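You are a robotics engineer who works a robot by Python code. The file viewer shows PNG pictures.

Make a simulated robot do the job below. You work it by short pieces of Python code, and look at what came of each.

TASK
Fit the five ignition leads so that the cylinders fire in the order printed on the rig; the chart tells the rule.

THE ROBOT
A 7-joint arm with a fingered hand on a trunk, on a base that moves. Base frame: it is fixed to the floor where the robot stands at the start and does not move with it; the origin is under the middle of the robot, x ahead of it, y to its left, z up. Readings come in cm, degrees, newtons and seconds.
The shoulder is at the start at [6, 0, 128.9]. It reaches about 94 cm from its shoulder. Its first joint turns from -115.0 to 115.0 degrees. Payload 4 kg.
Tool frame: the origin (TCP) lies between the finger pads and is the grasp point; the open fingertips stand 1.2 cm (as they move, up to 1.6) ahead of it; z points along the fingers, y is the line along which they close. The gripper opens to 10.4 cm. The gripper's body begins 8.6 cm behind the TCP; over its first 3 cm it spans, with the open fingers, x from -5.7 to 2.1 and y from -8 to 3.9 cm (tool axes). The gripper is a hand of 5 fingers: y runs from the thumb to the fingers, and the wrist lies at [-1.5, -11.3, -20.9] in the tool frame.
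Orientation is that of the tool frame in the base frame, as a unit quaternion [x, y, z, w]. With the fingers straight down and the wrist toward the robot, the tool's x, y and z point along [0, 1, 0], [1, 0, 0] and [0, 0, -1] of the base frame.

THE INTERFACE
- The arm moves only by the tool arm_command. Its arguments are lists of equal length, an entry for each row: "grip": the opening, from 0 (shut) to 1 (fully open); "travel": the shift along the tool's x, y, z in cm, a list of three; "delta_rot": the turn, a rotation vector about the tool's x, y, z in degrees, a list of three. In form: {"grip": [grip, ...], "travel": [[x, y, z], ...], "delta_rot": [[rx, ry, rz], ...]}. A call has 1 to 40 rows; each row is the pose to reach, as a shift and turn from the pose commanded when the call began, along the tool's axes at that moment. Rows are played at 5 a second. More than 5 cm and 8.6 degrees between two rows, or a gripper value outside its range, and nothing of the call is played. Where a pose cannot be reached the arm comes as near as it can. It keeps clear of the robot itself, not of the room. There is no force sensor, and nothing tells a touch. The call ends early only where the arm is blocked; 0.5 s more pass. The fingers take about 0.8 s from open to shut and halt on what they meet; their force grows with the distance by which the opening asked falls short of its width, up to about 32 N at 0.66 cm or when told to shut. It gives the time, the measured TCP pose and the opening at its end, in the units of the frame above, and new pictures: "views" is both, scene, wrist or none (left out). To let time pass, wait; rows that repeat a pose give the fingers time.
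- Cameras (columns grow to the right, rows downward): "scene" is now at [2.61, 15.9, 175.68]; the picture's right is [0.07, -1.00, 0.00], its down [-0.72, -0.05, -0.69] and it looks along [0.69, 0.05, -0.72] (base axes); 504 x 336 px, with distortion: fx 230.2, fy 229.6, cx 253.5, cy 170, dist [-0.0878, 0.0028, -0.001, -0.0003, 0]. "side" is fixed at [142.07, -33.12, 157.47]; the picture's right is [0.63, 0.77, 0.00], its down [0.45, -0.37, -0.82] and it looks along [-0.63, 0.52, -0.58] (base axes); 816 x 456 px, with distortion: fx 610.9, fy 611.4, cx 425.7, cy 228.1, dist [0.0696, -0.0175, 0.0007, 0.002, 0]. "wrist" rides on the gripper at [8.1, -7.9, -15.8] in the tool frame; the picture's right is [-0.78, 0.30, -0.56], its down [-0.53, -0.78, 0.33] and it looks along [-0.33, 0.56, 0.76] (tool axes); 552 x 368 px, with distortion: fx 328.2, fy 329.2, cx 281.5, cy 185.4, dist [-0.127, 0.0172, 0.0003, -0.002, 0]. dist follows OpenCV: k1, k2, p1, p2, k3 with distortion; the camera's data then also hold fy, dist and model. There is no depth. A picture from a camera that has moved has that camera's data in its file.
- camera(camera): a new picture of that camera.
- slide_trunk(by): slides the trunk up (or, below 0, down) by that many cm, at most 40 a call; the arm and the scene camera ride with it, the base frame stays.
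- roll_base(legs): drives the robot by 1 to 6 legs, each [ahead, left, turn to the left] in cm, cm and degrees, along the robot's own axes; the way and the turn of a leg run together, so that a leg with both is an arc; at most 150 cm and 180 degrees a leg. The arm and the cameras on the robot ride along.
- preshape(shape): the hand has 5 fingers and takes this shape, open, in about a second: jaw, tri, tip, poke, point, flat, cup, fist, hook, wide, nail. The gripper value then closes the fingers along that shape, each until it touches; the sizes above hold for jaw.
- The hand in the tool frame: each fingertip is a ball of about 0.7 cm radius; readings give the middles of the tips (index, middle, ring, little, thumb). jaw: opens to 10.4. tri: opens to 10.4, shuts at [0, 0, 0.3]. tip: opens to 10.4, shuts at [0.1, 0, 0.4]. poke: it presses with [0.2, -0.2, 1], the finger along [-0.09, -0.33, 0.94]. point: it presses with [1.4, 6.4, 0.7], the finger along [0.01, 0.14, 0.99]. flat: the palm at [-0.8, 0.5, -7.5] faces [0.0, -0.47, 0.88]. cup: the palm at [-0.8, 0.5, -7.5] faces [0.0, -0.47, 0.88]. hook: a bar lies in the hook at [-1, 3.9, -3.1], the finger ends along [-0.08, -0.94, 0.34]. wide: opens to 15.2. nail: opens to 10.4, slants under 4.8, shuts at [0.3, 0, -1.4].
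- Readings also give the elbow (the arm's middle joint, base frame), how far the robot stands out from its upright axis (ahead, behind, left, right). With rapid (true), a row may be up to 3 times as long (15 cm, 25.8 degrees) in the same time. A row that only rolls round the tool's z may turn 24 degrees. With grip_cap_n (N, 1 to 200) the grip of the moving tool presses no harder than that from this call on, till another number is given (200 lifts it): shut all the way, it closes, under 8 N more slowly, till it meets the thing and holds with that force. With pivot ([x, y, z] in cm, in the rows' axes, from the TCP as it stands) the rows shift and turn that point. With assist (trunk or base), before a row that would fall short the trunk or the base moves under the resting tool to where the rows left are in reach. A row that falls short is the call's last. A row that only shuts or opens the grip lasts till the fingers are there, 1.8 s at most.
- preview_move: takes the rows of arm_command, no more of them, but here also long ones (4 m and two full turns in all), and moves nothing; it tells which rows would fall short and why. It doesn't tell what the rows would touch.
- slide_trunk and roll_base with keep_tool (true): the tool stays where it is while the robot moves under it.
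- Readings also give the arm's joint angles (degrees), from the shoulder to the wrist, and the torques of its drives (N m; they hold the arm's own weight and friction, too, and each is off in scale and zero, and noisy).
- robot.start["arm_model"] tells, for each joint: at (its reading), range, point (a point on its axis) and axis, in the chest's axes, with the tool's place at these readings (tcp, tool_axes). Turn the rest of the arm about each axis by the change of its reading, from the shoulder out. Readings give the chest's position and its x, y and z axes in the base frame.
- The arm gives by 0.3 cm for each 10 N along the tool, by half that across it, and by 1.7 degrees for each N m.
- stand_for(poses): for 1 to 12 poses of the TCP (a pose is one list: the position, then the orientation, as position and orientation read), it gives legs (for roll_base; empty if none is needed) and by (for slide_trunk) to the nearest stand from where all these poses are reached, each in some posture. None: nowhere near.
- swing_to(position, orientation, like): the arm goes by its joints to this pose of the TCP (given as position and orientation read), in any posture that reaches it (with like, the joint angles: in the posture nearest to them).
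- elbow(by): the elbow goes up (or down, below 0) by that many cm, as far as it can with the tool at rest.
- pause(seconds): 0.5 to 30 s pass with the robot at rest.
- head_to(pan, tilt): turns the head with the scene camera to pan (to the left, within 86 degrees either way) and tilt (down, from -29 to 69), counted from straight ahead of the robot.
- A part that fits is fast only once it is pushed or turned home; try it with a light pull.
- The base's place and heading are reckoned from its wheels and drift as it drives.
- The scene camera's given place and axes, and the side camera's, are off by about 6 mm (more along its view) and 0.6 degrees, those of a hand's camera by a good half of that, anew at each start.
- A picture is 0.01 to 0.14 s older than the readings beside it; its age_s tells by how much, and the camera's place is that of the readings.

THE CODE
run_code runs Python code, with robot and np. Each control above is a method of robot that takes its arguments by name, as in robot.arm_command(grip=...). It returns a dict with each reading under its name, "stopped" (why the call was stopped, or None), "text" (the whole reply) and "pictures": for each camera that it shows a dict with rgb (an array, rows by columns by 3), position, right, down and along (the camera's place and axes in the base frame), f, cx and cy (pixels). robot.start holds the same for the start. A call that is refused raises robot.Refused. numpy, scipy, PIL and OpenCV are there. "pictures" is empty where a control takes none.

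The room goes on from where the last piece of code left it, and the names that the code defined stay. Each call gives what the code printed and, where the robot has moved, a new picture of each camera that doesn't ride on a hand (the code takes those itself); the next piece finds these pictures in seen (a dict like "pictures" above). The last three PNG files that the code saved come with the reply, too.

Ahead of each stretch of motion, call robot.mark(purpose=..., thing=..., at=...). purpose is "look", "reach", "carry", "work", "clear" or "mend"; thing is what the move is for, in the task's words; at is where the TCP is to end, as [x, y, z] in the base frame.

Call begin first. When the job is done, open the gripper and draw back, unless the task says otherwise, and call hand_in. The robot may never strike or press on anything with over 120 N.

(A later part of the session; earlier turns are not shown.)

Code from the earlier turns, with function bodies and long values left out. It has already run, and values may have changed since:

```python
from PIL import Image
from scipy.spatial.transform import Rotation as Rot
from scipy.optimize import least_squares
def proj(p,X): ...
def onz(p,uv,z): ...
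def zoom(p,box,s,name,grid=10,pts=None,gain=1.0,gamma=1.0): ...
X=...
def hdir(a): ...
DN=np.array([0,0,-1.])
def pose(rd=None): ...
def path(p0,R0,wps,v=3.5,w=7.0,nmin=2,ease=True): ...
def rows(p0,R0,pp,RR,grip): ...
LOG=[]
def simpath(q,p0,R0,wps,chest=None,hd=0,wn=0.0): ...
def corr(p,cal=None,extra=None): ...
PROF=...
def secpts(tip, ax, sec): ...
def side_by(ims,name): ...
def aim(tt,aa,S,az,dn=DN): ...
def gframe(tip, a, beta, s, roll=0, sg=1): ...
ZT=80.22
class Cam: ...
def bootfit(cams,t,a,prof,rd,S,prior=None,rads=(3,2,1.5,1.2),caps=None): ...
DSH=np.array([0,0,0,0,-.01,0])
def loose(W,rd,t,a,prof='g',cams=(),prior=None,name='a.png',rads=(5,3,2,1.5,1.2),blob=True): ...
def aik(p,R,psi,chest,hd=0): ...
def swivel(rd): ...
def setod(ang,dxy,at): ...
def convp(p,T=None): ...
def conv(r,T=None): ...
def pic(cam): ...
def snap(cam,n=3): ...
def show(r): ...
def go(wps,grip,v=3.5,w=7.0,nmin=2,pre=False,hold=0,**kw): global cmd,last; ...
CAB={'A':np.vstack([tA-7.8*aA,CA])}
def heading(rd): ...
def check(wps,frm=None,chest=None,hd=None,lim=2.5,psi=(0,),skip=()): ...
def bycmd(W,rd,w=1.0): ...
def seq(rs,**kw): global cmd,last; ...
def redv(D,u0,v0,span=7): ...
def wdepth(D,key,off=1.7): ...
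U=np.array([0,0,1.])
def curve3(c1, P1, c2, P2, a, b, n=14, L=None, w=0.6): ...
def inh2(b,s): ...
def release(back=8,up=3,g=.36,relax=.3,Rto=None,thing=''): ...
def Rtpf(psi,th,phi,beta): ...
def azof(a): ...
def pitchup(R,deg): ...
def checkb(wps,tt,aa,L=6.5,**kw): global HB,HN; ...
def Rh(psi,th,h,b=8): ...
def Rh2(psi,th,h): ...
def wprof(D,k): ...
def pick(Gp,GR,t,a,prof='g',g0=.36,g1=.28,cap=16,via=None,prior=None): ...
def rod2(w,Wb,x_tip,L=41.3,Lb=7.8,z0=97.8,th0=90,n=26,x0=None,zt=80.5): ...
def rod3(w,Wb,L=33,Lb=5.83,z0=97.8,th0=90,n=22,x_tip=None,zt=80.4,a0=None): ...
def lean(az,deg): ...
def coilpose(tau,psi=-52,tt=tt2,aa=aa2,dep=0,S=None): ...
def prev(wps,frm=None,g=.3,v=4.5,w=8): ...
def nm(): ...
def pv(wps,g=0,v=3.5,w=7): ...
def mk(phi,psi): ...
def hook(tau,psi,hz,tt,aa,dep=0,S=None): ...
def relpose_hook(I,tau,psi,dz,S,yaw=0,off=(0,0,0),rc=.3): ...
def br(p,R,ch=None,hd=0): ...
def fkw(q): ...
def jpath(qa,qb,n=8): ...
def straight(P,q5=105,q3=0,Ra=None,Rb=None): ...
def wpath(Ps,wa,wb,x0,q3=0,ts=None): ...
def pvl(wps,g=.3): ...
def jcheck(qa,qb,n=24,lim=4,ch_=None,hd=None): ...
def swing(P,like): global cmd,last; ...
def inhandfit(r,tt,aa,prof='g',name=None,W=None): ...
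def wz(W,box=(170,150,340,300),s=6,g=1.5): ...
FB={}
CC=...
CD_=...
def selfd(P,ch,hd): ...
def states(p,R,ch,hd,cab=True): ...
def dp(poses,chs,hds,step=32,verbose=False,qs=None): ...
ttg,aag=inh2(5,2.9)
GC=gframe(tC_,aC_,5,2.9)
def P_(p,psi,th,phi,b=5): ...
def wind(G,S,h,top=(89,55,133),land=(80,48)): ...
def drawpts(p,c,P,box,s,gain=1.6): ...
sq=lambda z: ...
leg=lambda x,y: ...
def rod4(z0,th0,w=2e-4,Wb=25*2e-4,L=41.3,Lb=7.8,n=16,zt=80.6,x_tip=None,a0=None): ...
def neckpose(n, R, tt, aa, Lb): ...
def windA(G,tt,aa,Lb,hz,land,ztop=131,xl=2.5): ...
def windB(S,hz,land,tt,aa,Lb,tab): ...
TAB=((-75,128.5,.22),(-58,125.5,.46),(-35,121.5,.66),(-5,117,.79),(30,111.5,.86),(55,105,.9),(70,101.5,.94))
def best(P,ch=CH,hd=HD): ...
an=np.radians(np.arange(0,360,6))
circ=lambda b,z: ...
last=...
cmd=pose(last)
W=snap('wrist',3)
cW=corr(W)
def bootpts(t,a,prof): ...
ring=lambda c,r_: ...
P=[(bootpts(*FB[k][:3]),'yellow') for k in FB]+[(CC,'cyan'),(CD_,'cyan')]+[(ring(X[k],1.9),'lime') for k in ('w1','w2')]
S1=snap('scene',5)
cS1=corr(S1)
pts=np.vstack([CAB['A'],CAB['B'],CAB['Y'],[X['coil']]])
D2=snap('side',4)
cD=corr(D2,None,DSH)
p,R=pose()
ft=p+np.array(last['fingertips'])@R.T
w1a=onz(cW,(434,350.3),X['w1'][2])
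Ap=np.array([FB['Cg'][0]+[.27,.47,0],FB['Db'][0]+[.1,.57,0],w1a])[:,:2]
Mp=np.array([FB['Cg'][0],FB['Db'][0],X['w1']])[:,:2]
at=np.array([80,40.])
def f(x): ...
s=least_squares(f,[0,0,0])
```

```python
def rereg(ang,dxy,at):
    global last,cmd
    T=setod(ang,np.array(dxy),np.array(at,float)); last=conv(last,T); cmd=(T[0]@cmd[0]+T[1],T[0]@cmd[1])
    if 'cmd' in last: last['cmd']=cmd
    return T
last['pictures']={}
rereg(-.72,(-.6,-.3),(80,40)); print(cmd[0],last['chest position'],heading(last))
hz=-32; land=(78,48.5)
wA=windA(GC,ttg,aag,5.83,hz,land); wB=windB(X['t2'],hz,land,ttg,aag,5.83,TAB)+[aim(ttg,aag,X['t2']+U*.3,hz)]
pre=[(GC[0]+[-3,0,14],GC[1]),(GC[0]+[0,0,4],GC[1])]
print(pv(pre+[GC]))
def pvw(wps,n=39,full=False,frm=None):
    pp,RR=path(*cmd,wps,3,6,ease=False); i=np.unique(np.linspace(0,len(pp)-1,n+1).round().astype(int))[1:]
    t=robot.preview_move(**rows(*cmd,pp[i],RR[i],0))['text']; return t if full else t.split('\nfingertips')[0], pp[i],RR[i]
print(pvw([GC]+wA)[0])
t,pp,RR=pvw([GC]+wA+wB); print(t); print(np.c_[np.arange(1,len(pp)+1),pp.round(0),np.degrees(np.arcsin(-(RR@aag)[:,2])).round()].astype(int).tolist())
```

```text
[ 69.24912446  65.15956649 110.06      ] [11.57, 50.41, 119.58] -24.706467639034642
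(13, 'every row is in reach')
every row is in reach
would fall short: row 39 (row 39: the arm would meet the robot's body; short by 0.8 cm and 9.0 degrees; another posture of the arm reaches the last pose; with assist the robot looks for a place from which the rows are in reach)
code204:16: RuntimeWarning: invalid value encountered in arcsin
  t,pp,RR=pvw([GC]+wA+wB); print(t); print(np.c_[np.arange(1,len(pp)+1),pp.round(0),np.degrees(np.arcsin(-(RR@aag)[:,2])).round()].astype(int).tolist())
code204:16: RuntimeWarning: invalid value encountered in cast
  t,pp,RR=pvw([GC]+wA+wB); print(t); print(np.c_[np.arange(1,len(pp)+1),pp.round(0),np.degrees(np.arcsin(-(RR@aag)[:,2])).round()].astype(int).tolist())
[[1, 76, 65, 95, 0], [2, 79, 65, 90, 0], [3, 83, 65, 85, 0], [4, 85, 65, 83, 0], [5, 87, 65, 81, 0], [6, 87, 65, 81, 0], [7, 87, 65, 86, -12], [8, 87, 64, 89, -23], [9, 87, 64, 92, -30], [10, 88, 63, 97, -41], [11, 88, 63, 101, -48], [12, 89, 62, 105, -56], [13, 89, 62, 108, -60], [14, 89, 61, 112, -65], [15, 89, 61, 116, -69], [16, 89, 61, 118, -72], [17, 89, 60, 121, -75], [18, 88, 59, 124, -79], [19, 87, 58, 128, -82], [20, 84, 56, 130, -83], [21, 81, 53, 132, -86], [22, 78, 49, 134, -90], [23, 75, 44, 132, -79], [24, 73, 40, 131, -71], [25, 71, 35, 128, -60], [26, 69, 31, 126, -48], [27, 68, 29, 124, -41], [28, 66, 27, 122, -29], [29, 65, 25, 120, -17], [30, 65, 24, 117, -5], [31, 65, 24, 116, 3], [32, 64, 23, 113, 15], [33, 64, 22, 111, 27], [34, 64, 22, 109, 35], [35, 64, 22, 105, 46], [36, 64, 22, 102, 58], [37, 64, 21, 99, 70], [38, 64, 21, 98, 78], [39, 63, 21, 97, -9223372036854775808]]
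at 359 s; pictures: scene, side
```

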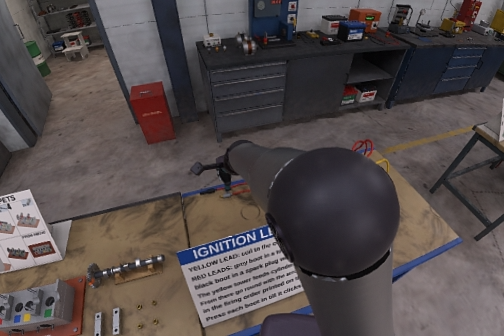

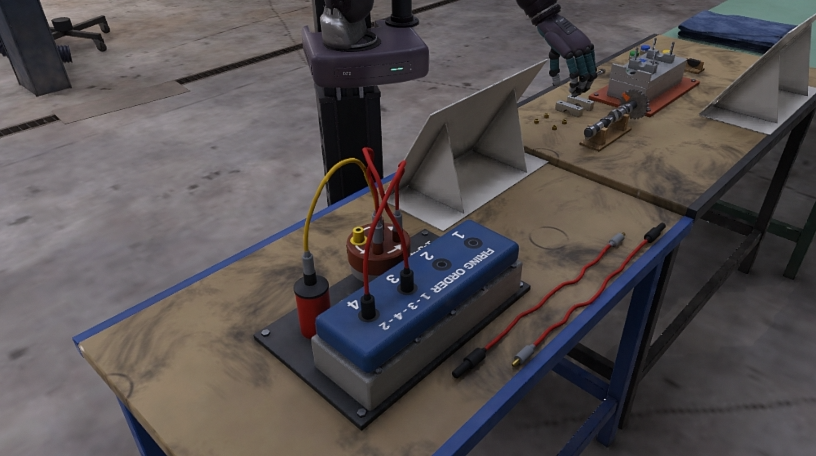

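```python
pp,RR=path(*cmd,[GC]+wA+wB[:-1],3,6,ease=False); i=np.unique(np.linspace(0,len(pp)-1,40).round().astype(int))[1:]
o=robot.preview_move(**rows(*cmd,pp[i],RR[i],0)); print({k:v for k,v in o.items() if k!='pictures'})
for h2 in (-20,-10):
    wA2=windA(GC,ttg,aag,5.83,h2,land); wB2=windB(X['t2'],h2,land,ttg,aag,5.83,TAB)+[aim(ttg,aag,X['t2']-U*1.5,h2)]
    print(h2,pvw([GC]+wA2+wB2)[0])
for r_ in LOG:
    if 255<r_['t']<330: print(r_['t'],np.round(r_['position']).tolist(),np.round(r_['joint angles']).astype(int).tolist(),swivel(r_))
```

```text
{'stopped': None, 'text': 'every row is in reach\nfingertips at the last pose, as now bent (base frame): [[66.2, 23.1, 97.2], [66.6, 23.5, 98.8], [66.8, 24.1, 100.4], [66.1, 25.4, 101.8], [63.5, 18.8, 99.7]]', 'every row is in reach': '', 'fingertips at the last pose, as now bent (base frame)': [[66.2, 23.1, 97.2], [66.6, 23.5, 98.8], [66.8, 24.1, 100.4], [66.1, 25.4, 101.8], [63.5, 18.8, 99.7]]}
-20 every row is in reach
-10 every row is in reach
259.5 [50.0, 25.0, 84.0] [-69, 83, 2, 64, 114, -51, -82] -3
266.8 [51.0, 21.0, 91.0] [-68, 65, -6, 90, 106, -30, -50] 6
272.1 [67.0, -10.0, 86.0] [8, 82, 36, 68, 141, -67, 12] -39
275.4 [68.0, -10.0, 82.0] [3, 88, 34, 62, 137, -66, 11] -39
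280.0 [68.0, 4.0, 97.0] [-26, 73, -18, 102, 128, 75, 65] 21
287.1 [60.0, -12.0, 87.0] [-46, 81, -45, 82, 50, 68, 144] 48
291.6 [62.0, -13.0, 81.0] [-41, 96, -46, 61, 46, 79, 156] 54
296.3 [68.0, 4.0, 97.0] [-55, 78, -37, 110, 159, 70, 78] 42
298.2 [69.0, 3.0, 96.0] [-41, 80, -32, 104, 148, 87, 92] 39
300.6 [69.0, 2.0, 96.0] [-20, 85, -16, 94, 134, 98, 102] 21
302.0 [69.0, 2.0, 95.0] [-20, 87, -15, 91, 134, 99, 101] 21
305.3 [69.0, 2.0, 96.0] [-20, 84, -15, 94, 133, 98, 101] 21
307.1 [69.0, 2.0, 95.0] [-19, 86, -15, 92, 134, 98, 101] 21
308.7 [69.0, 2.0, 96.0] [-20, 84, -16, 94, 134, 98, 101] 21
311.6 [60.0, -4.0, 105.0] [-19, 63, -21, 124, 122, 97, 103] 21
315.5 [50.0, 19.0, 93.0] [-64, 60, 0, 99, 85, -32, -58] 0
318.0 [55.0, 23.0, 86.0] [-78, 90, -7, 68, 87, -60, -90] 9
320.8 [58.0, 21.0, 84.0] [-74, 95, -8, 60, 91, -62, -93] 9
322.7 [58.0, 20.0, 83.0] [-74, 95, -8, 61, 90, -61, -93] 9
324.3 [58.0, 20.0, 83.0] [-74, 95, -8, 61, 90, -61, -92] 9
328.5 [66.0, 18.0, 98.0] [-82, 89, -42, 98, 27, -65, -43] 54
329.4 [66.0, 18.0, 97.0] [-82, 88, -41, 99, 23, -62, -42] 51
at 359 s; pictures: scene, side
```

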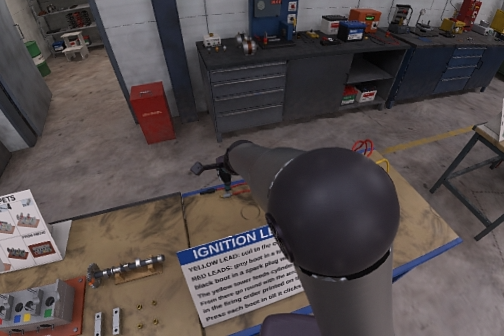

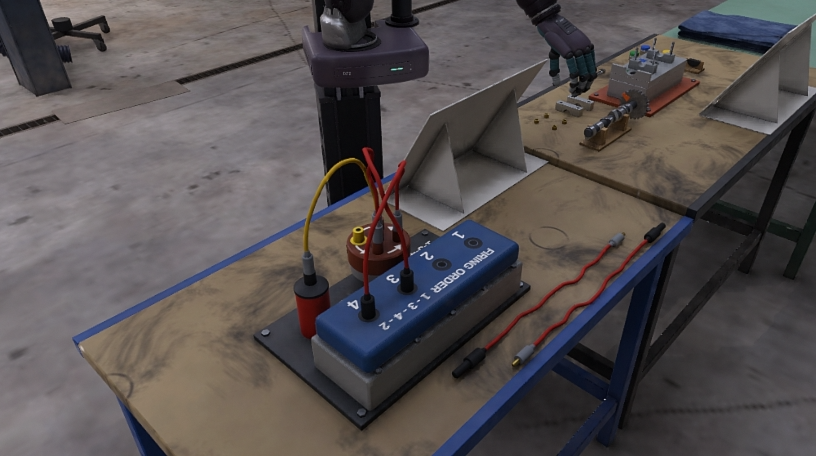

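```python
Wfar=convp(dict(W),(np.eye(3),np.zeros(3)))
check(pre+[GC],lim=4,psi=(0,20))
r=go([(GC[0]+[-3,0,13],GC[1]),(GC[0]+[0,0,3.2],GC[1])],[.4,.36],v=3.5,views='wrist')
W=bycmd(r['pictures']['wrist'],r,.5); D=snap('side',3); t,a,pf,_=FB['Cg']; z=t[2]
t1,a1=loose(W,r,t,a,'g',prior=lambda t,a:np.r_[(t[2]-z)/.03,a[2]/.02],name=None)
t2_,a2_=loose(W,r,t1,a1,'g',cams=[D],prior=lambda t,a:np.r_[(t[2]-z)/.3,a[2]/.02],name=nm())
p,R=pose(); ft=p+np.array(last['fingertips'])@R.T
drawpts(D,corr(D,None,DSH),[(ft,'yellow')],(570,180,660,260),10,1.4).save(nm())
```

```text
13 rows, margin 45 {'table': (-0.1, 'mtip', 12), 'chart': (3.8, 'arm', 12)}
t 362.0 pos [86.81, 65.28, 84.65] w 3.72  q [-42, 76, -10, 55, 38, 14, -24] elbow [49.0, 57.0, 128.0] tips [[0.64, 2.53, 0.43], [-1.12, 2.63, 0.37], [0.01, -2.71, 0.29]] err [-0.07 -0.02  0.09] [-0.2  0.1  0. ]
boot [86.73 68.44 81.09] [-0.115  0.993 -0.003] [(105, 0.94)] table 0.02 | in tool [2.82 0.42 3.81] [0.995 0.04  0.088] at x=0 [0.   0.3  3.56] s 2.83
boot [86.67 68.46 81.24] [-0.11   0.994 -0.005] [(102, 0.97), (30, 0.87)] table 0.17 | in tool [2.86 0.36 3.67] [0.995 0.045 0.09 ] at x=0 [0.   0.23 3.41] s 2.88
at 362 s; pictures: scene, side, p50.png, p51.png
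```

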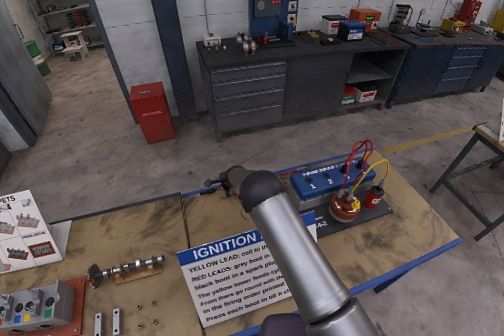

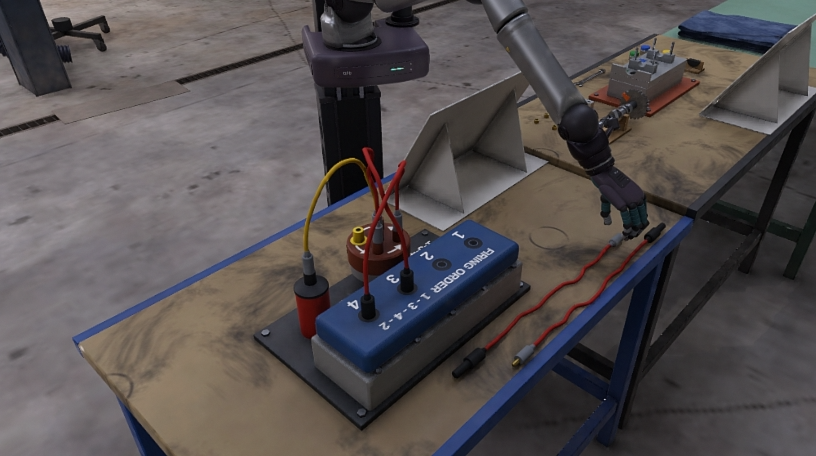

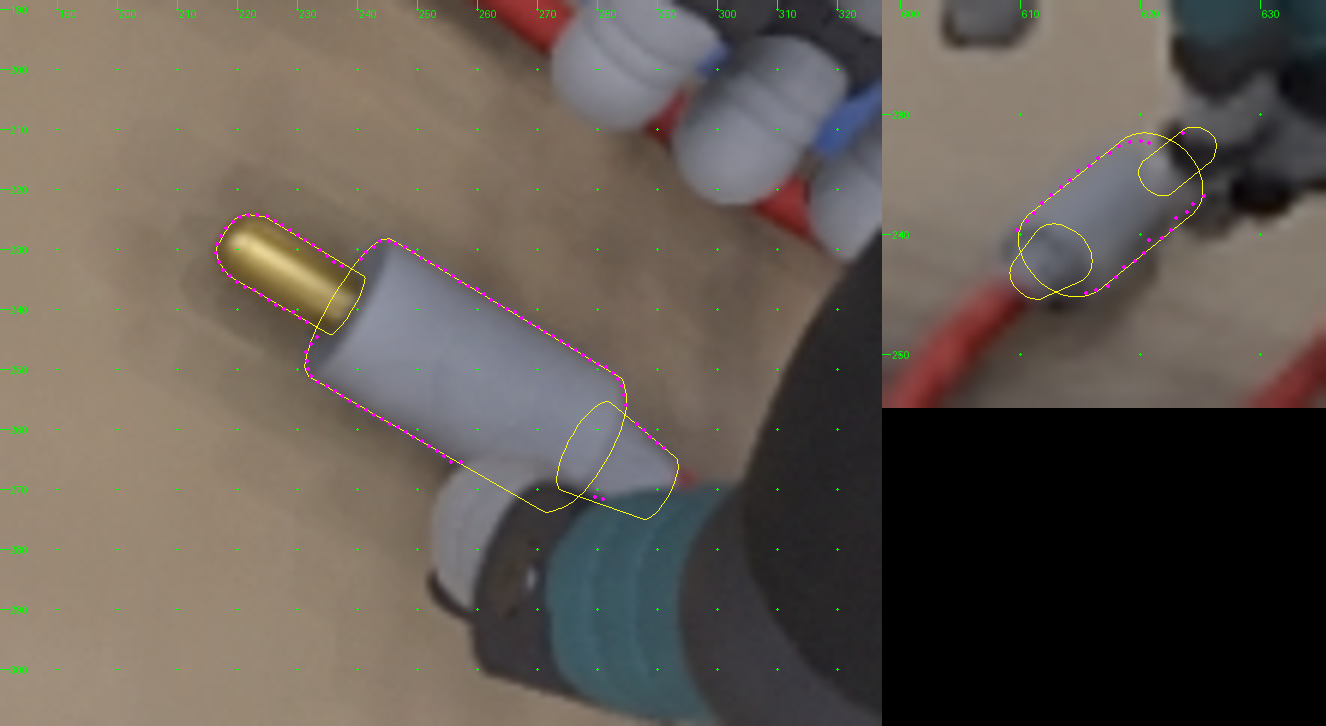

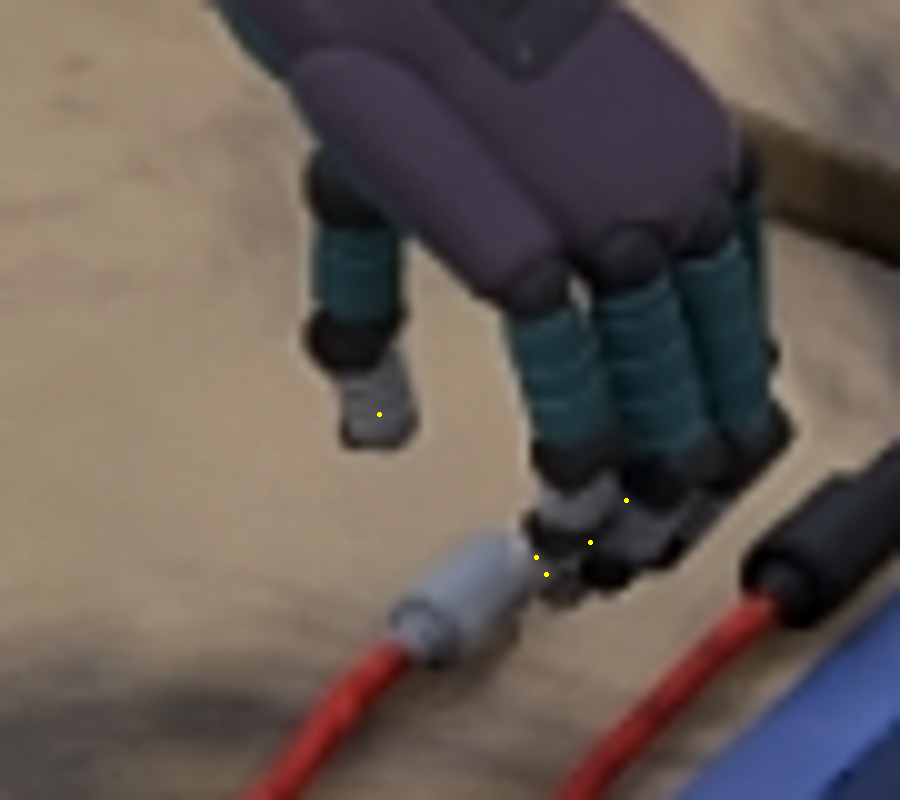

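```python
Qr=Rot.from_euler('z',-.72,degrees=True).as_matrix(); Tr=(Qr,np.array([80-.6,40-.3,0])-Qr@[80,40,0])
Wf=convp({k:v for k,v in Wfar.items() if k[0]!='_'},Tr)
tb,ab=loose(W,r,t1,a1,'g',prior=lambda t,a:np.r_[a[2]/.02],name=None,rads=(2,1.5,1.2,1.2))
cs=[Cam(corr(W)),Cam(corr(Wf))]; tc,ac,q=bootfit(cs,t1,a1,'g',r,{},lambda t,a:np.r_[a[2]/.02],rads=(3,2,1.5,1.2,1.2)); print(tc.round(2),azof(ac),q)
Wn=snap('wrist',3); tb,ab=loose(Wn,r,t1,a1,'g',prior=lambda t,a:np.r_[a[2]/.02],name=None,rads=(2,1.5,1.2,1.2))
for r_ in LOG:
    if 280<r_['t']<326 : print(r_['t'],r_['position'],(np.array(r_['position'])-r_['cmd'][0]).round(2) if 'cmd' in r_ else '',[r_['fingertips'][i] for i in (0,1,2,4)])
```

```text
boot [86.71 68.44 81.15] [-0.113  0.994 -0.002] [(106, 0.95)] table 0.08 | in tool [2.83 0.4  3.76] [0.995 0.042 0.087] at x=0 [0.   0.28 3.51] s 2.85
[86.76 68.43 81.02] 96.6457433176678 [(103, 0.98), (28, 0.21)]
boot [86.65 68.44 81.23] [-0.114  0.993 -0.002] [(105, 0.96)] table 0.16 | in tool [2.84 0.34 3.68] [0.995 0.041 0.087] at x=0 [0.   0.22 3.43] s 2.85
287.1 [60.42, -11.97, 87.34] [ 0.02 -0.17 -0.06] [[0.81, 3.34, 0.44], [-0.96, 3.31, 0.43], [-2.54, -0.69, -5.6], [-0.03, -3.43, 0.32]]
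291.6 [61.76, -13.24, 81.36] [ 0.04 -0.15  0.06] [[0.54, 1.39, 0.32], [-1.01, 1.34, 0.33], [-2.68, 0.89, 0.1], [0.1, -1.29, 0.3]]
296.3 [68.36, 3.54, 96.54] [ 0.08 -0.16 -0.12] [[0.54, 1.39, 0.32], [-1.01, 1.34, 0.33], [-2.68, 0.89, 0.1], [0.12, -1.3, 0.33]]
298.2 [68.63, 2.66, 96.19] [-0.1  -0.15 -0.02] [[0.54, 1.39, 0.32], [-1.09, 1.35, 0.43], [-2.74, 0.89, 0.14], [0.01, -1.14, 0.2]]
300.6 [69.3, 1.72, 95.88] [ 0.06 -0.   -0.01] [[0.47, 1.27, 0.37], [-1.09, 1.35, 0.43], [-2.74, 1.02, 0.17], [-0.13, -1.25, 0.25]]
302.0 [69.28, 1.81, 95.04] [0.04 0.09 1.15] [[0.71, 1.32, 0.38], [-1.09, 1.35, 0.43], [-2.88, 1.15, 0.2], [-0.47, -1.22, 0.26]]
305.3 [69.3, 1.55, 96.25] [ 0.06 -0.17 -0.04] [[0.55, 1.43, 0.45], [-1.09, 1.54, 0.41], [-2.87, 0.92, 0.09], [0.04, -1.2, 0.29]]
307.1 [69.31, 1.74, 95.26] [0.07 0.02 0.87] [[0.52, 1.43, 0.4], [-1.07, 1.44, 0.51], [-2.87, 0.92, 0.09], [-0.57, -1.14, 0.37]]
308.7 [69.24, 1.72, 95.8] [-0.   -0.   -0.24] [[0.6, 1.42, 0.57], [-1.07, 1.44, 0.51], [-2.69, 0.64, 0.1], [-0.1, -1.27, 0.33]]
311.6 [59.55, -3.61, 104.72] [-0.01 -0.1  -0.07] [[0.7, 2.25, 0.42], [-1.06, 2.3, 0.47], [-2.65, 2.31, -0.03], [-0.03, -2.34, 0.27]]
315.5 [50.08, 18.56, 92.91] [ 0.08  0.06 -0.09] [[0.7, 2.25, 0.42], [-1.06, 2.3, 0.47], [-2.65, 2.31, -0.03], [-0.03, -2.34, 0.27]]
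318.0 [54.51, 23.16, 86.02] [-0.09 -0.01 -0.07] [[0.68, 2.54, 0.39], [-1.17, 2.59, 0.39], [-2.66, 2.43, -0.03], [0.04, -2.59, 0.28]]
320.8 [57.73, 21.0, 83.67] [-0.    0.11  0.08] [[0.61, 1.06, 0.43], [-1.05, 1.13, 0.43], [-2.72, 0.63, 0.09], [0.02, -1.26, 0.3]]
322.7 [57.97, 20.5, 83.46] [-0.12 -0.06 -0.01] [[0.58, 1.98, 0.45], [-1.06, 2.01, 0.4], [-2.82, 2.13, -0.01], [0.03, -2.13, 0.32]]
324.3 [58.32, 20.24, 83.47] [-0.1  -0.01 -0.09] [[0.59, 1.37, 0.41], [-1.17, 1.47, 0.39], [-2.85, 1.09, 0.06], [-0.01, -1.16, 0.31]]
at 362 s; pictures: none, as the robot has not moved
```

```python
tC2=np.array([86.71,68.44,81.09]); aC2=hdir(96.7); GC=gframe(tC2,aC2,5,2.9); GC=(GC[0]+[.03,0,-.04],GC[1]); print(GC[0])
r,W,(t,a)=pick(GC[0],GC[1],tC2,aC2,'g',g0=.36,g1=.27,cap=15)
tt0,aa0=inhandfit(r,ttg,aag,'g',name=nm()); print(r['fingertips'])
```

```text
[87.08109064 65.53643377 81.31897257]
t 365.1 pos [87.09, 65.61, 81.5] w 1.08  q [-43, 81, -12, 51, 39, 13, -20] elbow [50.0, 58.0, 125.0] tips [[0.59, 1.22, 0.41], [-1.12, 1.21, 0.35], [0.12, -1.44, 0.27]] err [0.01 0.07 0.18] [-0.1  0.2  0.3]
boot [86.88 68.39 81.2 ] [-0.045  0.999  0.003] [(73, 0.93)] table 0.11 | in tool [2.75 0.13 0.54] [0.994 0.077 0.082] at x=0 [ 0.   -0.09  0.31] s 2.77
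in tool [2.83 0.03 0.28] pitch 2.4 yaw 2.9 s 2.84 at x=0 [ 0.   -0.11  0.16] [(72, 0.92)] width 2.66
[[0.59, 1.22, 0.41], [-1.12, 1.21, 0.35], [-2.68, 0.73, 0.02], [-4.26, 0.88, -1.3], [0.12, -1.44, 0.27]]
at 365 s; pictures: scene, side, a.png, p52.png
```

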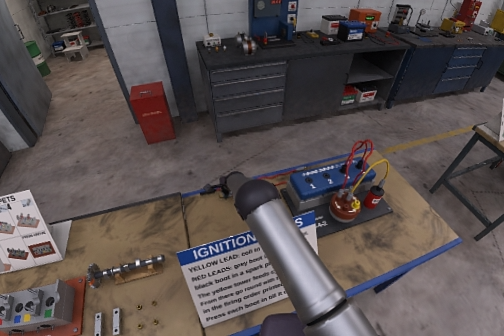

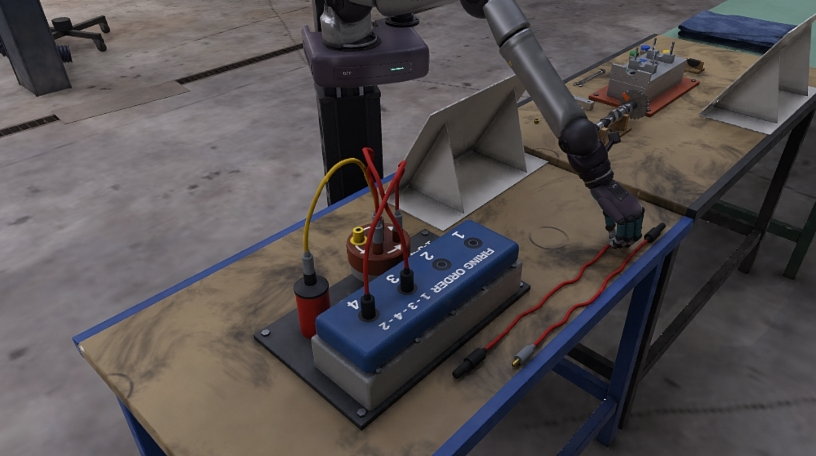

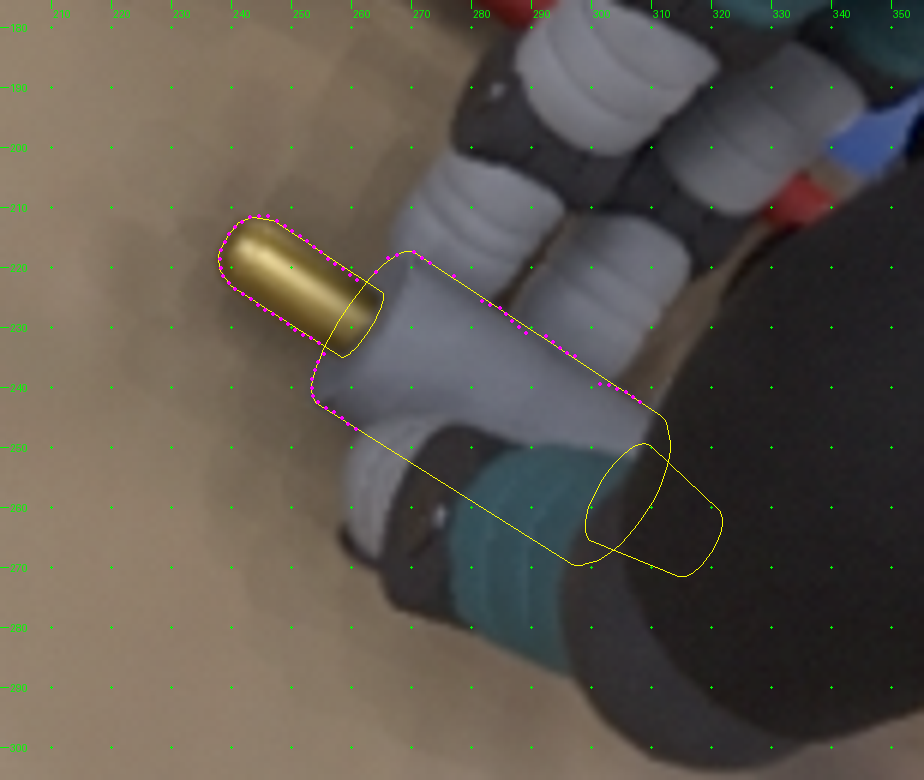

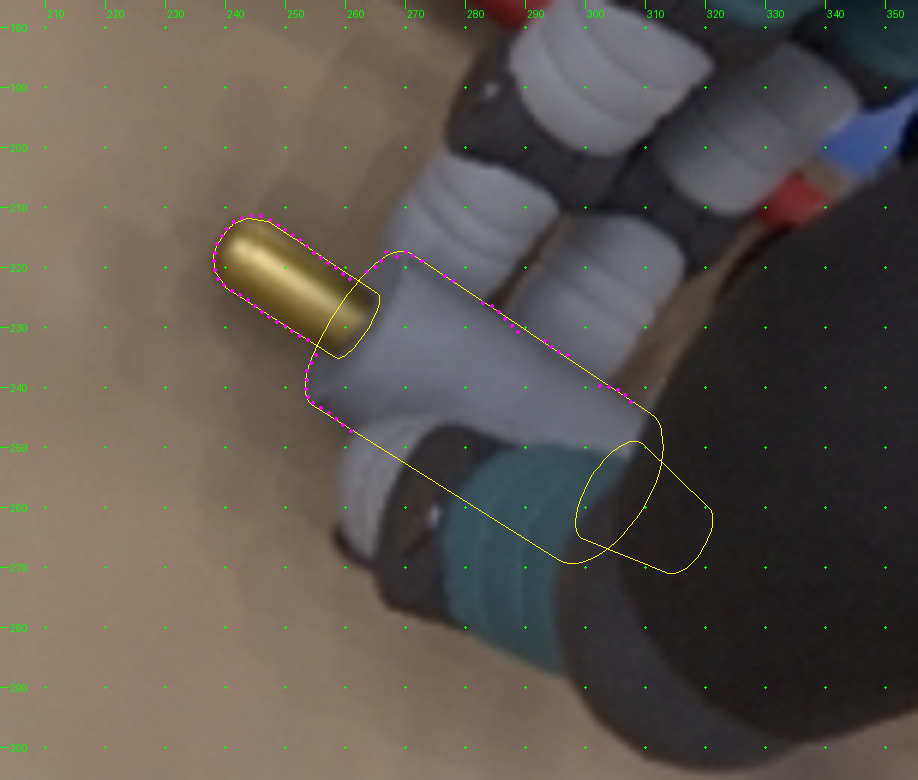

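```python
hz=-26; land=(76.5,50)
wA=windA(cmd,ttg,aag,5.83,hz,land,ztop=130.5); wB=windB(X['t2'],hz,land,ttg,aag,5.83,TAB)+[aim(ttg,aag,X['t2']-U*1.5,-22)]
print(pvw(wA+wB)[0]); n,txt=pv(wA,0,v=2.6,w=6.5); print(n,txt)
if 'every' in txt and n<=40:
    robot.mark(purpose='carry',thing="red lead's grey boot to tower 2",at=[63.4,20.6,95.0])
    r=go(wA,0,v=2.6,w=6.5,views='wrist'); tt1,aa1=inhandfit(r,tt0,aa0,'g',name=nm()); print(swivel(r))
```

```text
every row is in reach
29 every row is in reach
t 373.2 pos [76.05, 49.95, 133.39] w 0.82  q [-15, 48, 56, 86, 54, -116, 25] elbow [43.0, 43.0, 143.0] tips [[0.59, 1.22, 0.41], [-1.14, 1.25, 0.56], [0.12, -1.44, 0.27]] err [-0.21 -0.17 -0.02] [ 0.3 -0.1 -0. ]
in tool [ 2.81 -0.12 -0.71] pitch -10.2 yaw -0.3 s 2.86 at x=0 [ 0.   -0.1  -0.21] [(29, 0.79)] width 2.68
-39
at 373 s; pictures: scene, side, p53.png
```

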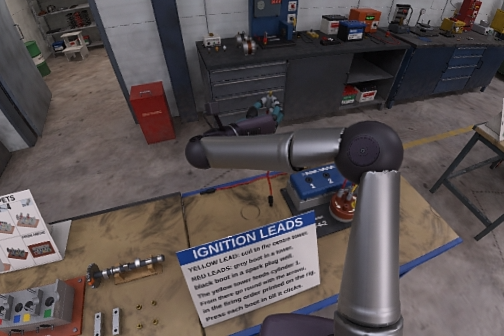

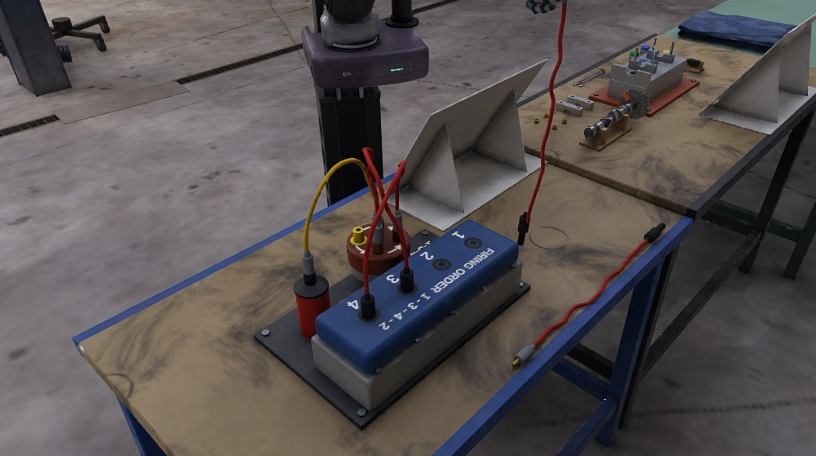

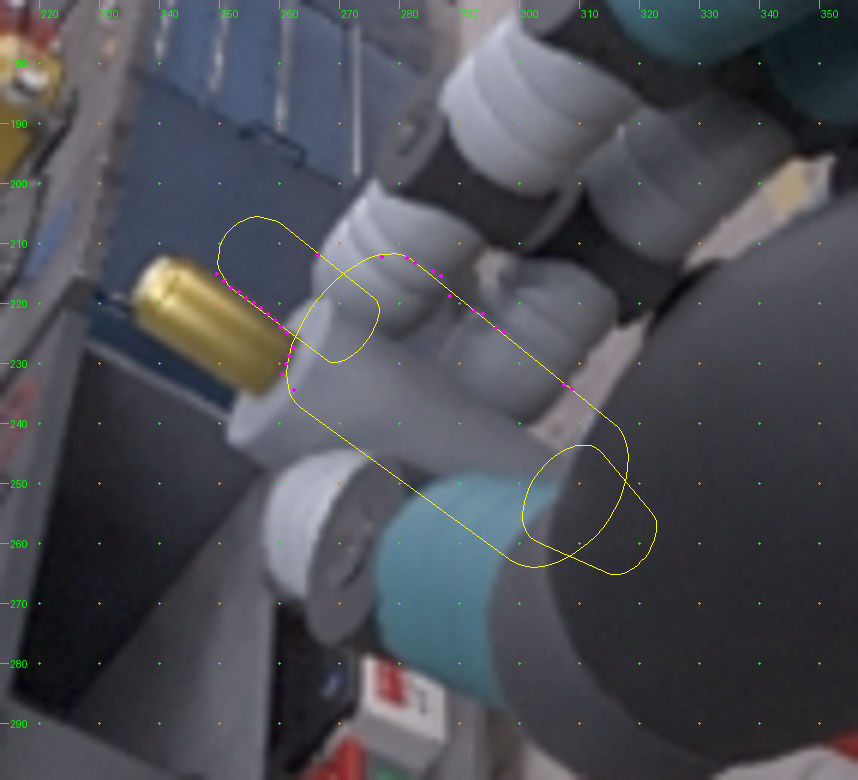

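```python
o=robot.camera(camera='side'); D=convp(o['pictures']['side']); o2=robot.camera(camera='scene'); Sx=convp(o2['pictures']['scene']); Wn=pic('wrist'); print(o.get('t'),o2.get('t'))
tt1,aa1=inhandfit(r,tt0+[.05,0,.15],aa0,'g',name=None,W=Wn)
print(pvw(wB)[0]); print(pv(wB,0,v=2.6,w=6.5))
a_=Image.fromarray(D['rgb'][0:270,470:620]).resize((150*4,270*4),Image.BICUBIC); b_=Image.fromarray(Sx['rgb'][80:230,210:320]).resize((110*7,150*7),Image.BICUBIC); side_by([a_,b_,wz(Wn,(220,180,340,290),4,1.1)],nm())
```

```text
None None
in tool [ 2.81 -0.15  1.27] pitch 27.7 yaw -0.9 s 3.17 at x=0 [ 0.   -0.1  -0.21] [(44, 0.73)] width 2.68
would fall short: row 30 (row 30: the arm would meet the robot's body; short by 0.2 cm and 81.0 degrees; another posture of the arm reaches the last pose; with assist the robot looks for a place from which the rows are in reach)
(32, "would fall short: row 32 (row 32: the arm would meet the robot's body; short by 0.1 cm and 81.0 degrees; another posture of the arm reaches the last pose; with assist the")
at 377 s; pictures: scene, side, p54.png
```

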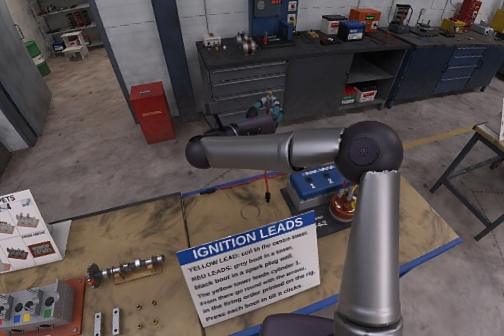

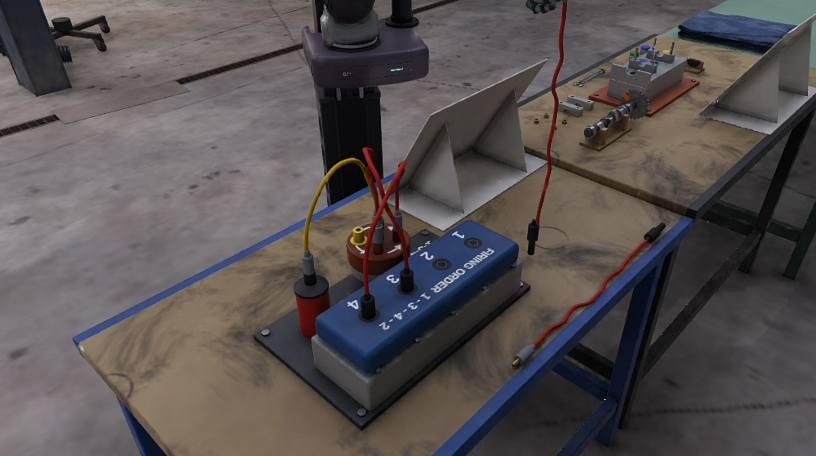

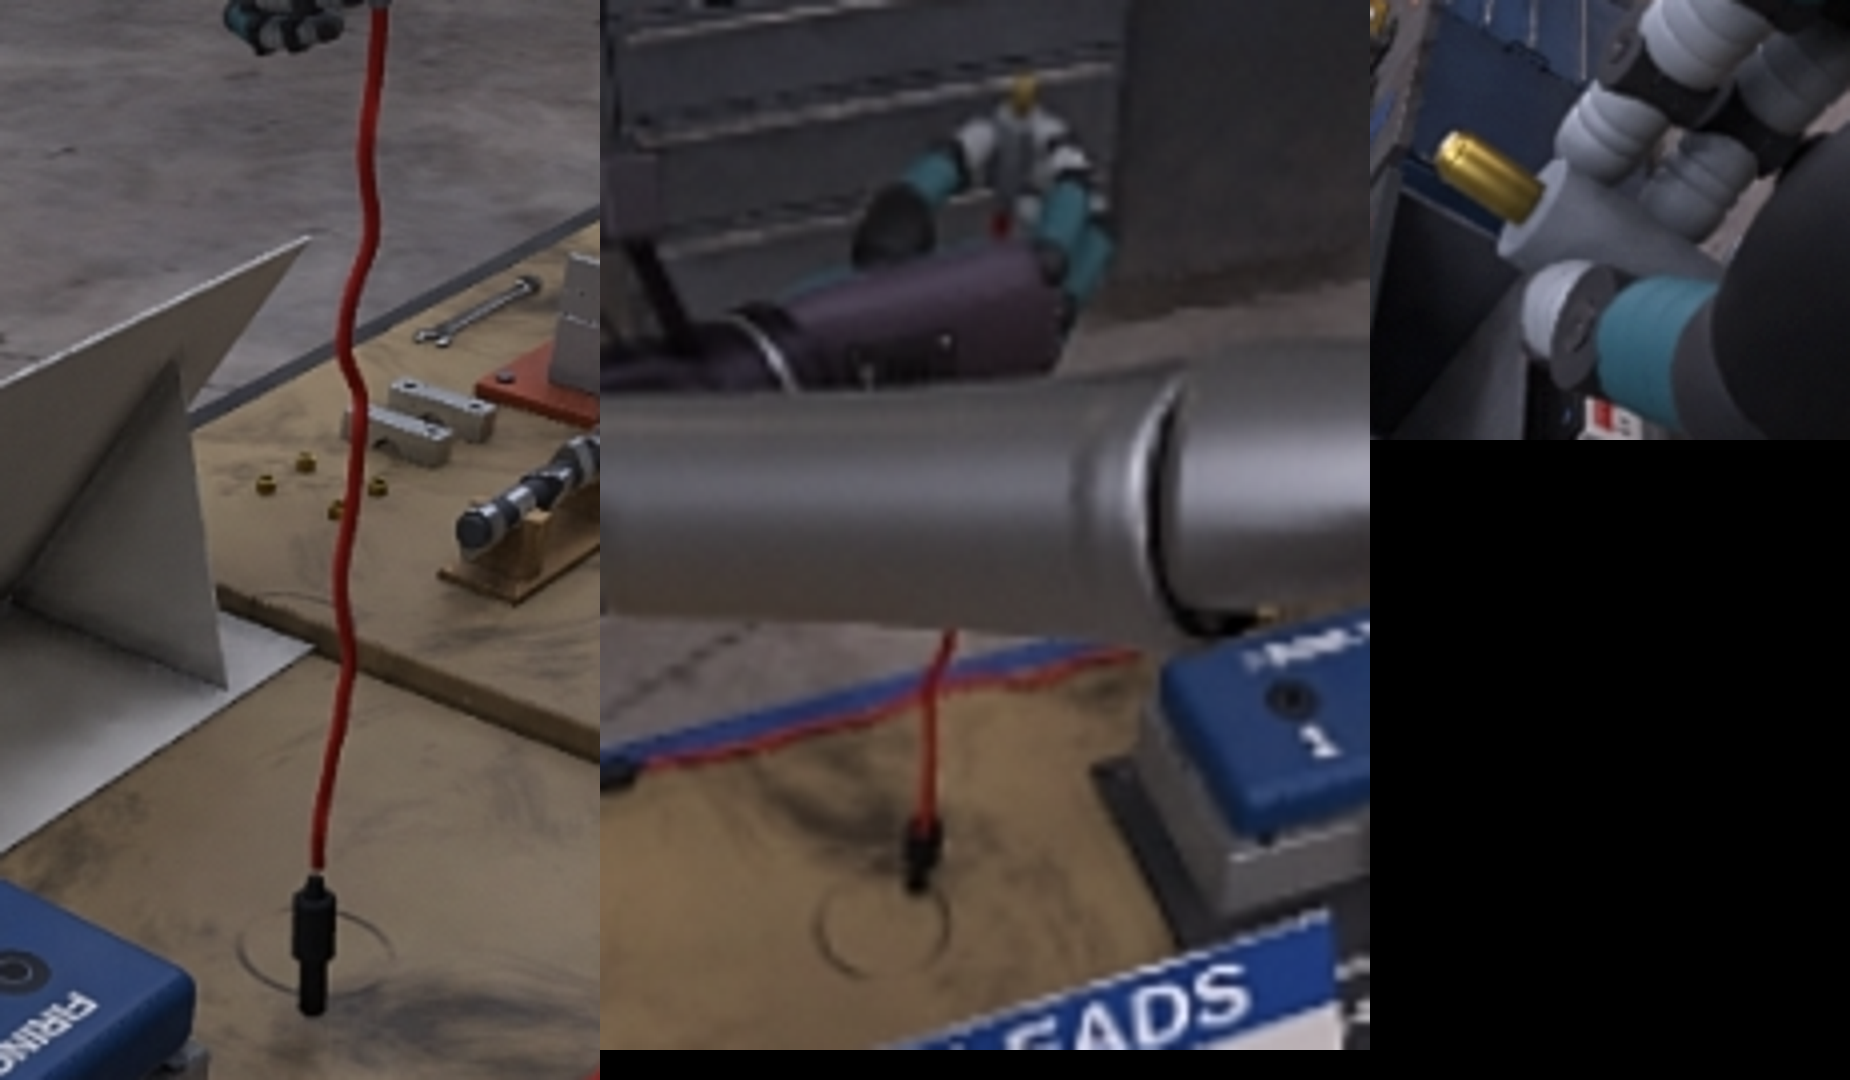

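```python
ch=np.array(last['chest position']); hd=heading(last); qn=np.array(last['joint angles'])
def sol(P,psi,sg):
    c=[s for s in aik(*P,psi,ch,hd) if np.sign(s[1][5])==sg and s[1][1]>0]; return c[0][1] if c else None
def desc(q,tt=ttg,aa=aag,Lb=5.83,L_=None):
    p,R=fkw(q); a=R@aa; n=p+R@(tt-aa*Lb); L_=np.array(land if L_ is None else L_,float); e=n[:2]-L_; d=np.linalg.norm(e)
    # direction the cable bends away (across the boot), in tool axes: 0 = finger side, + = palm side
    v=np.r_[-e,80.5-n[2]]; m=v/np.linalg.norm(v)+a; c=(v/np.linalg.norm(v)*.6+DN); c=R.T@(c-(c@a)*a); th=np.degrees(np.arcsin(-a[2]))
    if th>20: c=R.T@(np.r_[-e,0]/d*np.sin(np.radians(th))+DN*np.cos(np.radians(th)))
    return f"n{n.round(0).astype(int).tolist()} d{d:.0f} D{np.linalg.norm(v):.0f} th{th:.0f} az{azof(a):.0f} droop{np.degrees(np.arctan2(-c[2],c[1])):.0f}"
for k,ps,sg in ((2,20,-1),(4,30,1),(5,20,1),(5,0,1),(6,15,1)):
    qb=sol(wB[k],ps,sg); print('to',k,ps,qb.round()); jcheck(qn,qb,lim=4)
    for t in np.linspace(0,1,9)[1:]: print('    ',desc(qn+(qb-qn)*t))
```

```text
to 2 20 [-69.  23. -56. 117.  99. -26.  81.]
ends [ 76.  50. 134.] [ 67.  28. 123.] sink 1.3 dev 9.6 {}
     n[78, 51, 127] d2 D46 th-88 az44 droop-150
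     n[78, 51, 123] d2 D43 th-86 az13 droop-112
     n[78, 49, 121] d2 D40 th-85 az-27 droop-78
     n[77, 45, 119] d5 D39 th-81 az-61 droop-49
     n[76, 42, 119] d9 D40 th-74 az-83 droop-27
     n[73, 38, 120] d13 D41 th-63 az-98 droop-12
     n[71, 34, 121] d17 D44 th-50 az-108 droop-4
     n[68, 31, 122] d21 D46 th-35 az-116 droop1
to 4 30 [-36.  38. -55. 124. 128.  50.  91.]
ends [ 76.  50. 134.] [ 64.  22. 110.] sink 12.0 dev 18.6 {'block': (3.6, 'rtip', 14), 'chart': (-0.6, 'heel', 16), 't4': (3.6, 'itip', 22)}
     n[80, 49, 121] d3 D41 th-80 az-32 droop-71
     n[79, 47, 111] d4 D31 th-67 az-42 droop-61
     n[77, 43, 103] d7 D24 th-53 az-54 droop-55
     n[73, 39, 98] d11 D21 th-38 az-69 droop-50
     n[70, 36, 97] d16 D23 th-23 az-84 droop-41
     n[68, 32, 98] d20 D27 th-6 az-99 droop-28
     n[67, 29, 103] d23 D33 th12 az-111 droop-14
     n[65, 25, 112] d28 D42 th30 az-116 droop1
to 5 20 [ -6.  47. -27. 120. 130.  69.  90.]
ends [ 76.  50. 134.] [ 64.  22. 103.] sink 10.7 dev 19.1 {'block': (0.6, 'itip', 13), 'chart': (-1.7, 'flange', 16), 't4': (2.5, 'ttip', 23), 'tC': (2.7, 'ttip', 24), 'cabA': (3.5, 'ttip', 23), 'cabY': (3.4, 'ttip', 24)}
     n[80, 48, 120] d4 D40 th-77 az-44 droop-58
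     n[80, 46, 109] d6 D29 th-59 az-52 droop-49
     n[77, 43, 100] d7 D20 th-40 az-61 droop-44
     n[73, 41, 94] d9 D16 th-20 az-73 droop-42
     n[70, 39, 92] d12 D17 th-0 az-87 droop-37
     n[69, 36, 93] d16 D21 th19 az-102 droop-27
     n[67, 30, 98] d22 D28 th38 az-113 droop-15
     n[65, 23, 105] d29 D38 th55 az-116 droop2
to 5 0 [ 18.  43.  -0. 120. 126.  55.  78.]
ends [ 76.  50. 134.] [ 64.  22. 103.] sink 6.8 dev 15.8 {'block': (1.8, 'itip', 15), 'chart': (0.7, 'heel', 16), 't4': (2.4, 'ttip', 23), 'tC': (2.7, 'ttip', 24), 'cabA': (3.5, 'ttip', 23), 'cabY': (3.5, 'ttip', 24)}
     n[80, 47, 121] d5 D41 th-77 az-48 droop-58
     n[80, 44, 112] d7 D32 th-60 az-55 droop-49
     n[78, 41, 104] d9 D25 th-42 az-63 droop-42
     n[74, 40, 98] d10 D21 th-22 az-73 droop-37
     n[72, 38, 96] d13 D20 th-2 az-85 droop-32
     n[70, 35, 97] d16 D23 th18 az-97 droop-24
     n[68, 30, 100] d21 D29 th37 az-109 droop-14
     n[65, 23, 105] d29 D38 th55 az-116 droop2
to 6 15 [  7.  56. -17. 115. 127.  79.  94.]
ends [ 76.  50. 134.] [64. 21. 99.] sink 9.5 dev 19.7 {'block': (0.2, 'ttip', 16), 'cap': (3.0, 'itip', 22), 'chart': (-1.4, 'wrist', 15), 't2': (3.2, 'ttip', 23), 't4': (2.3, 'ttip', 23), 'tC': (1.8, 'ttip', 24), 'cabA': (2.9, 'ttip', 23), 'cabY': (2.5, 'ttip', 24)}
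     n[81, 47, 119] d5 D39 th-75 az-50 droop-52
     n[81, 45, 107] d7 D28 th-56 az-56 droop-43
     n[78, 43, 98] d7 D19 th-34 az-65 droop-38
     n[74, 42, 92] d8 D14 th-12 az-76 droop-36
     n[72, 40, 90] d11 D15 th10 az-89 droop-33
     n[70, 36, 91] d15 D19 th32 az-104 droop-28
     n[68, 30, 95] d22 D26 th52 az-116 droop-14
     n[64, 22, 102] d30 D37 th70 az-116 droop2
at 377 s; pictures: none, as the robot has not moved
```

```python
r0=LOG[-2]
for wn in (0,.01,.03):
    q=simpath(np.array(r0['joint angles']),*r0['cmd'],wA,chest=ch,hd=hd,wn=wn)
def windB2(S,land,tt,aa,Lb,tab):
    L_=np.array(land,float); e=S[:2]-L_; Dd=np.linalg.norm(e); e/=Dd; lf=np.array([-e[1],e[0]])
    return [neckpose(np.r_[L_+e*d*Dd+lf*o,z],Rtpf(h-90,th,ph,5),tt,aa,Lb) for th,z,d,h,ph,o in tab]
for name,hs,phs in (('base',[-26]*7,[-90]*7),('h-10 mid',[-22,-18,-12,-10,-12,-18,-22],[-90]*7),('pitch dn',[-26]*7,[-88,-82,-72,-68,-72,-80,-86]),('both',[-22,-18,-14,-12,-14,-18,-22],[-88,-82,-72,-68,-72,-80,-86]),('h-40',[-30,-35,-40,-40,-35,-28,-24],[-90]*7)):
    w_=windB2(X['t2'],land,ttg,aag,5.83,[(th,z,d,h,ph,0) for (th,z,d),h,ph in zip(TAB,hs,phs)])+[aim(ttg,aag,X['t2']-U*1.5,-22)]
    print(name,pv(w_,0,v=2.6,w=6.5)); q=qn
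    simpath(qn,*cmd,w_,chest=ch,hd=hd)
```

```text
q [ -27.  115.  146.   85.  -67. -107.  -47.] maxerr 0.01 elbow [ 49.  49. 105.] wrist [ 63.  69. 130.]
q [ -20.  109.  134.   85.  -56. -114.  -43.] maxerr 0.14 elbow [ 50.  45. 108.] wrist [ 63.  69. 130.]
q [ -20.  109.  134.   85.  -56. -114.  -43.] maxerr 0.99 elbow [ 50.  45. 108.] wrist [ 63.  69. 130.]
base (32, "would fall short: row 32 (row 32: the arm would meet the robot's body; short by 0.1 cm and 81.0 degrees; another posture of the arm reaches the last pose; with assist the")
q [ 77.  96.  57. 104.  58.  27. 107.] maxerr 0.07 elbow [ 10.  14. 116.] wrist [40. 18. 98.]
h-10 mid (32, 'every row is in reach')
q [ 92. 134.  84. 104. 118. -29.  21.] maxerr 0.04 elbow [ 6. 25. 95.] wrist [40. 18. 98.]
pitch dn (33, "would fall short: row 32, 33 (row 32: the arm would meet the robot's body; short by 0.8 cm and 4.0 degrees; another posture of the arm reaches the last pose; with assist ")
q [ 92. 137.  85. 104. 114. -31.  23.] maxerr 0.09 elbow [ 6. 26. 94.] wrist [40. 18. 98.]
both (33, "would fall short: row 33 (row 33: the arm would meet the robot's body; short by 0.3 cm and 236.0 degrees; another posture of the arm reaches the last pose; with assist th")
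q [ 92. 137.  86. 104. 113. -32.  24.] maxerr 0.06 elbow [ 6. 27. 94.] wrist [40. 18. 98.]
h-40 (32, "would fall short: row 32 (row 32: the arm would meet the robot's body; short by 0.1 cm and 82.0 degrees; another posture of the arm reaches the last pose; with assist the")
q [ 80. 102.  61. 104.  45.  22. 117.] maxerr 0.11 elbow [  8.  15. 113.] wrist [40. 18. 98.]
at 381 s; pictures: scene, side
```

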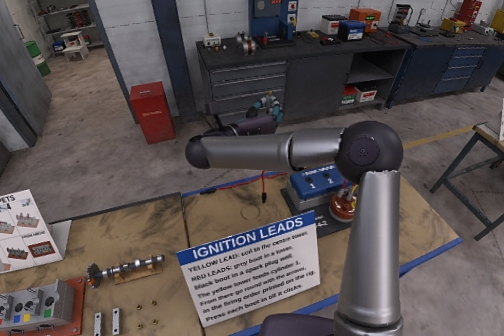

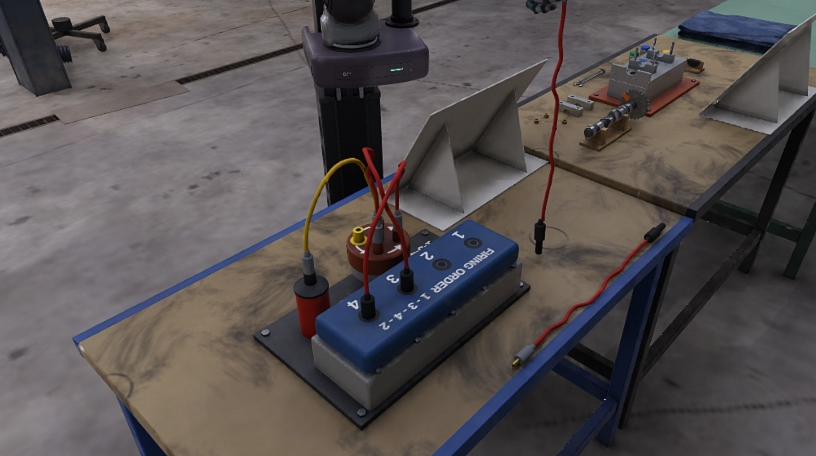

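```python
e0=aik(*cmd,0,ch,hd)[0][2]; print(e0.round(1),last['elbow'])
r=conv(robot.elbow(by=float(np.ceil(e0[2]-last['elbow'][2]+1)))); r['cmd']=cmd; last=r; LOG.append(r); show(r); print(' psi',swivel(r),(pose()[0]-cmd[0]).round(2))
V={}
for name,hs,phs in (('base',[-26]*7,[-90]*7),('h-10 mid',[-22,-18,-12,-10,-12,-18,-22],[-90]*7),('pitch dn',[-26]*7,[-88,-82,-72,-68,-72,-80,-86]),('both',[-22,-18,-14,-12,-14,-18,-22],[-88,-82,-72,-68,-72,-80,-86])):
    V[name]=windB2(X['t2'],land,ttg,aag,5.83,[(th,z,d,h,ph,0) for (th,z,d),h,ph in zip(TAB,hs,phs)])+[aim(ttg,aag,X['t2']-U*1.5,-22)]
    print(name,pv(V[name],0,v=2.6,w=6.5))
```

```text
[ 35.4  56.5 148. ] [42.7, 43.09, 143.05]
t 385.1 pos [76.07, 49.92, 133.38] w 0.9  q [-36, 37, 21, 86, 77, -99, 33] elbow [37.0, 52.0, 148.0] tips [[0.62, 1.19, 0.4], [-1.1, 1.09, 0.62], [0.07, -1.46, 0.31]] psi -12 [-0.19 -0.2  -0.03]
base (32, "would fall short: row 32 (row 32: the arm would meet the robot's body; short by 0.1 cm and 82.0 degrees; another posture of the arm reaches the last pose; with assist the")
h-10 mid (32, "would fall short: row 32 (row 32: the arm would meet the robot's body; short by 0.1 cm and 81.0 degrees; another posture of the arm reaches the last pose; with assist the")
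pitch dn (33, "would fall short: row 32, 33 (row 32: the arm would meet the robot's body; short by 0.8 cm and 4.0 degrees; another posture of the arm reaches the last pose; with assist ")
both (33, "would fall short: row 32, 33 (row 32: the arm would meet the robot's body; short by 0.4 cm and 2.0 degrees; another posture of the arm reaches the last pose; with assist ")
at 386 s; pictures: scene, side
```

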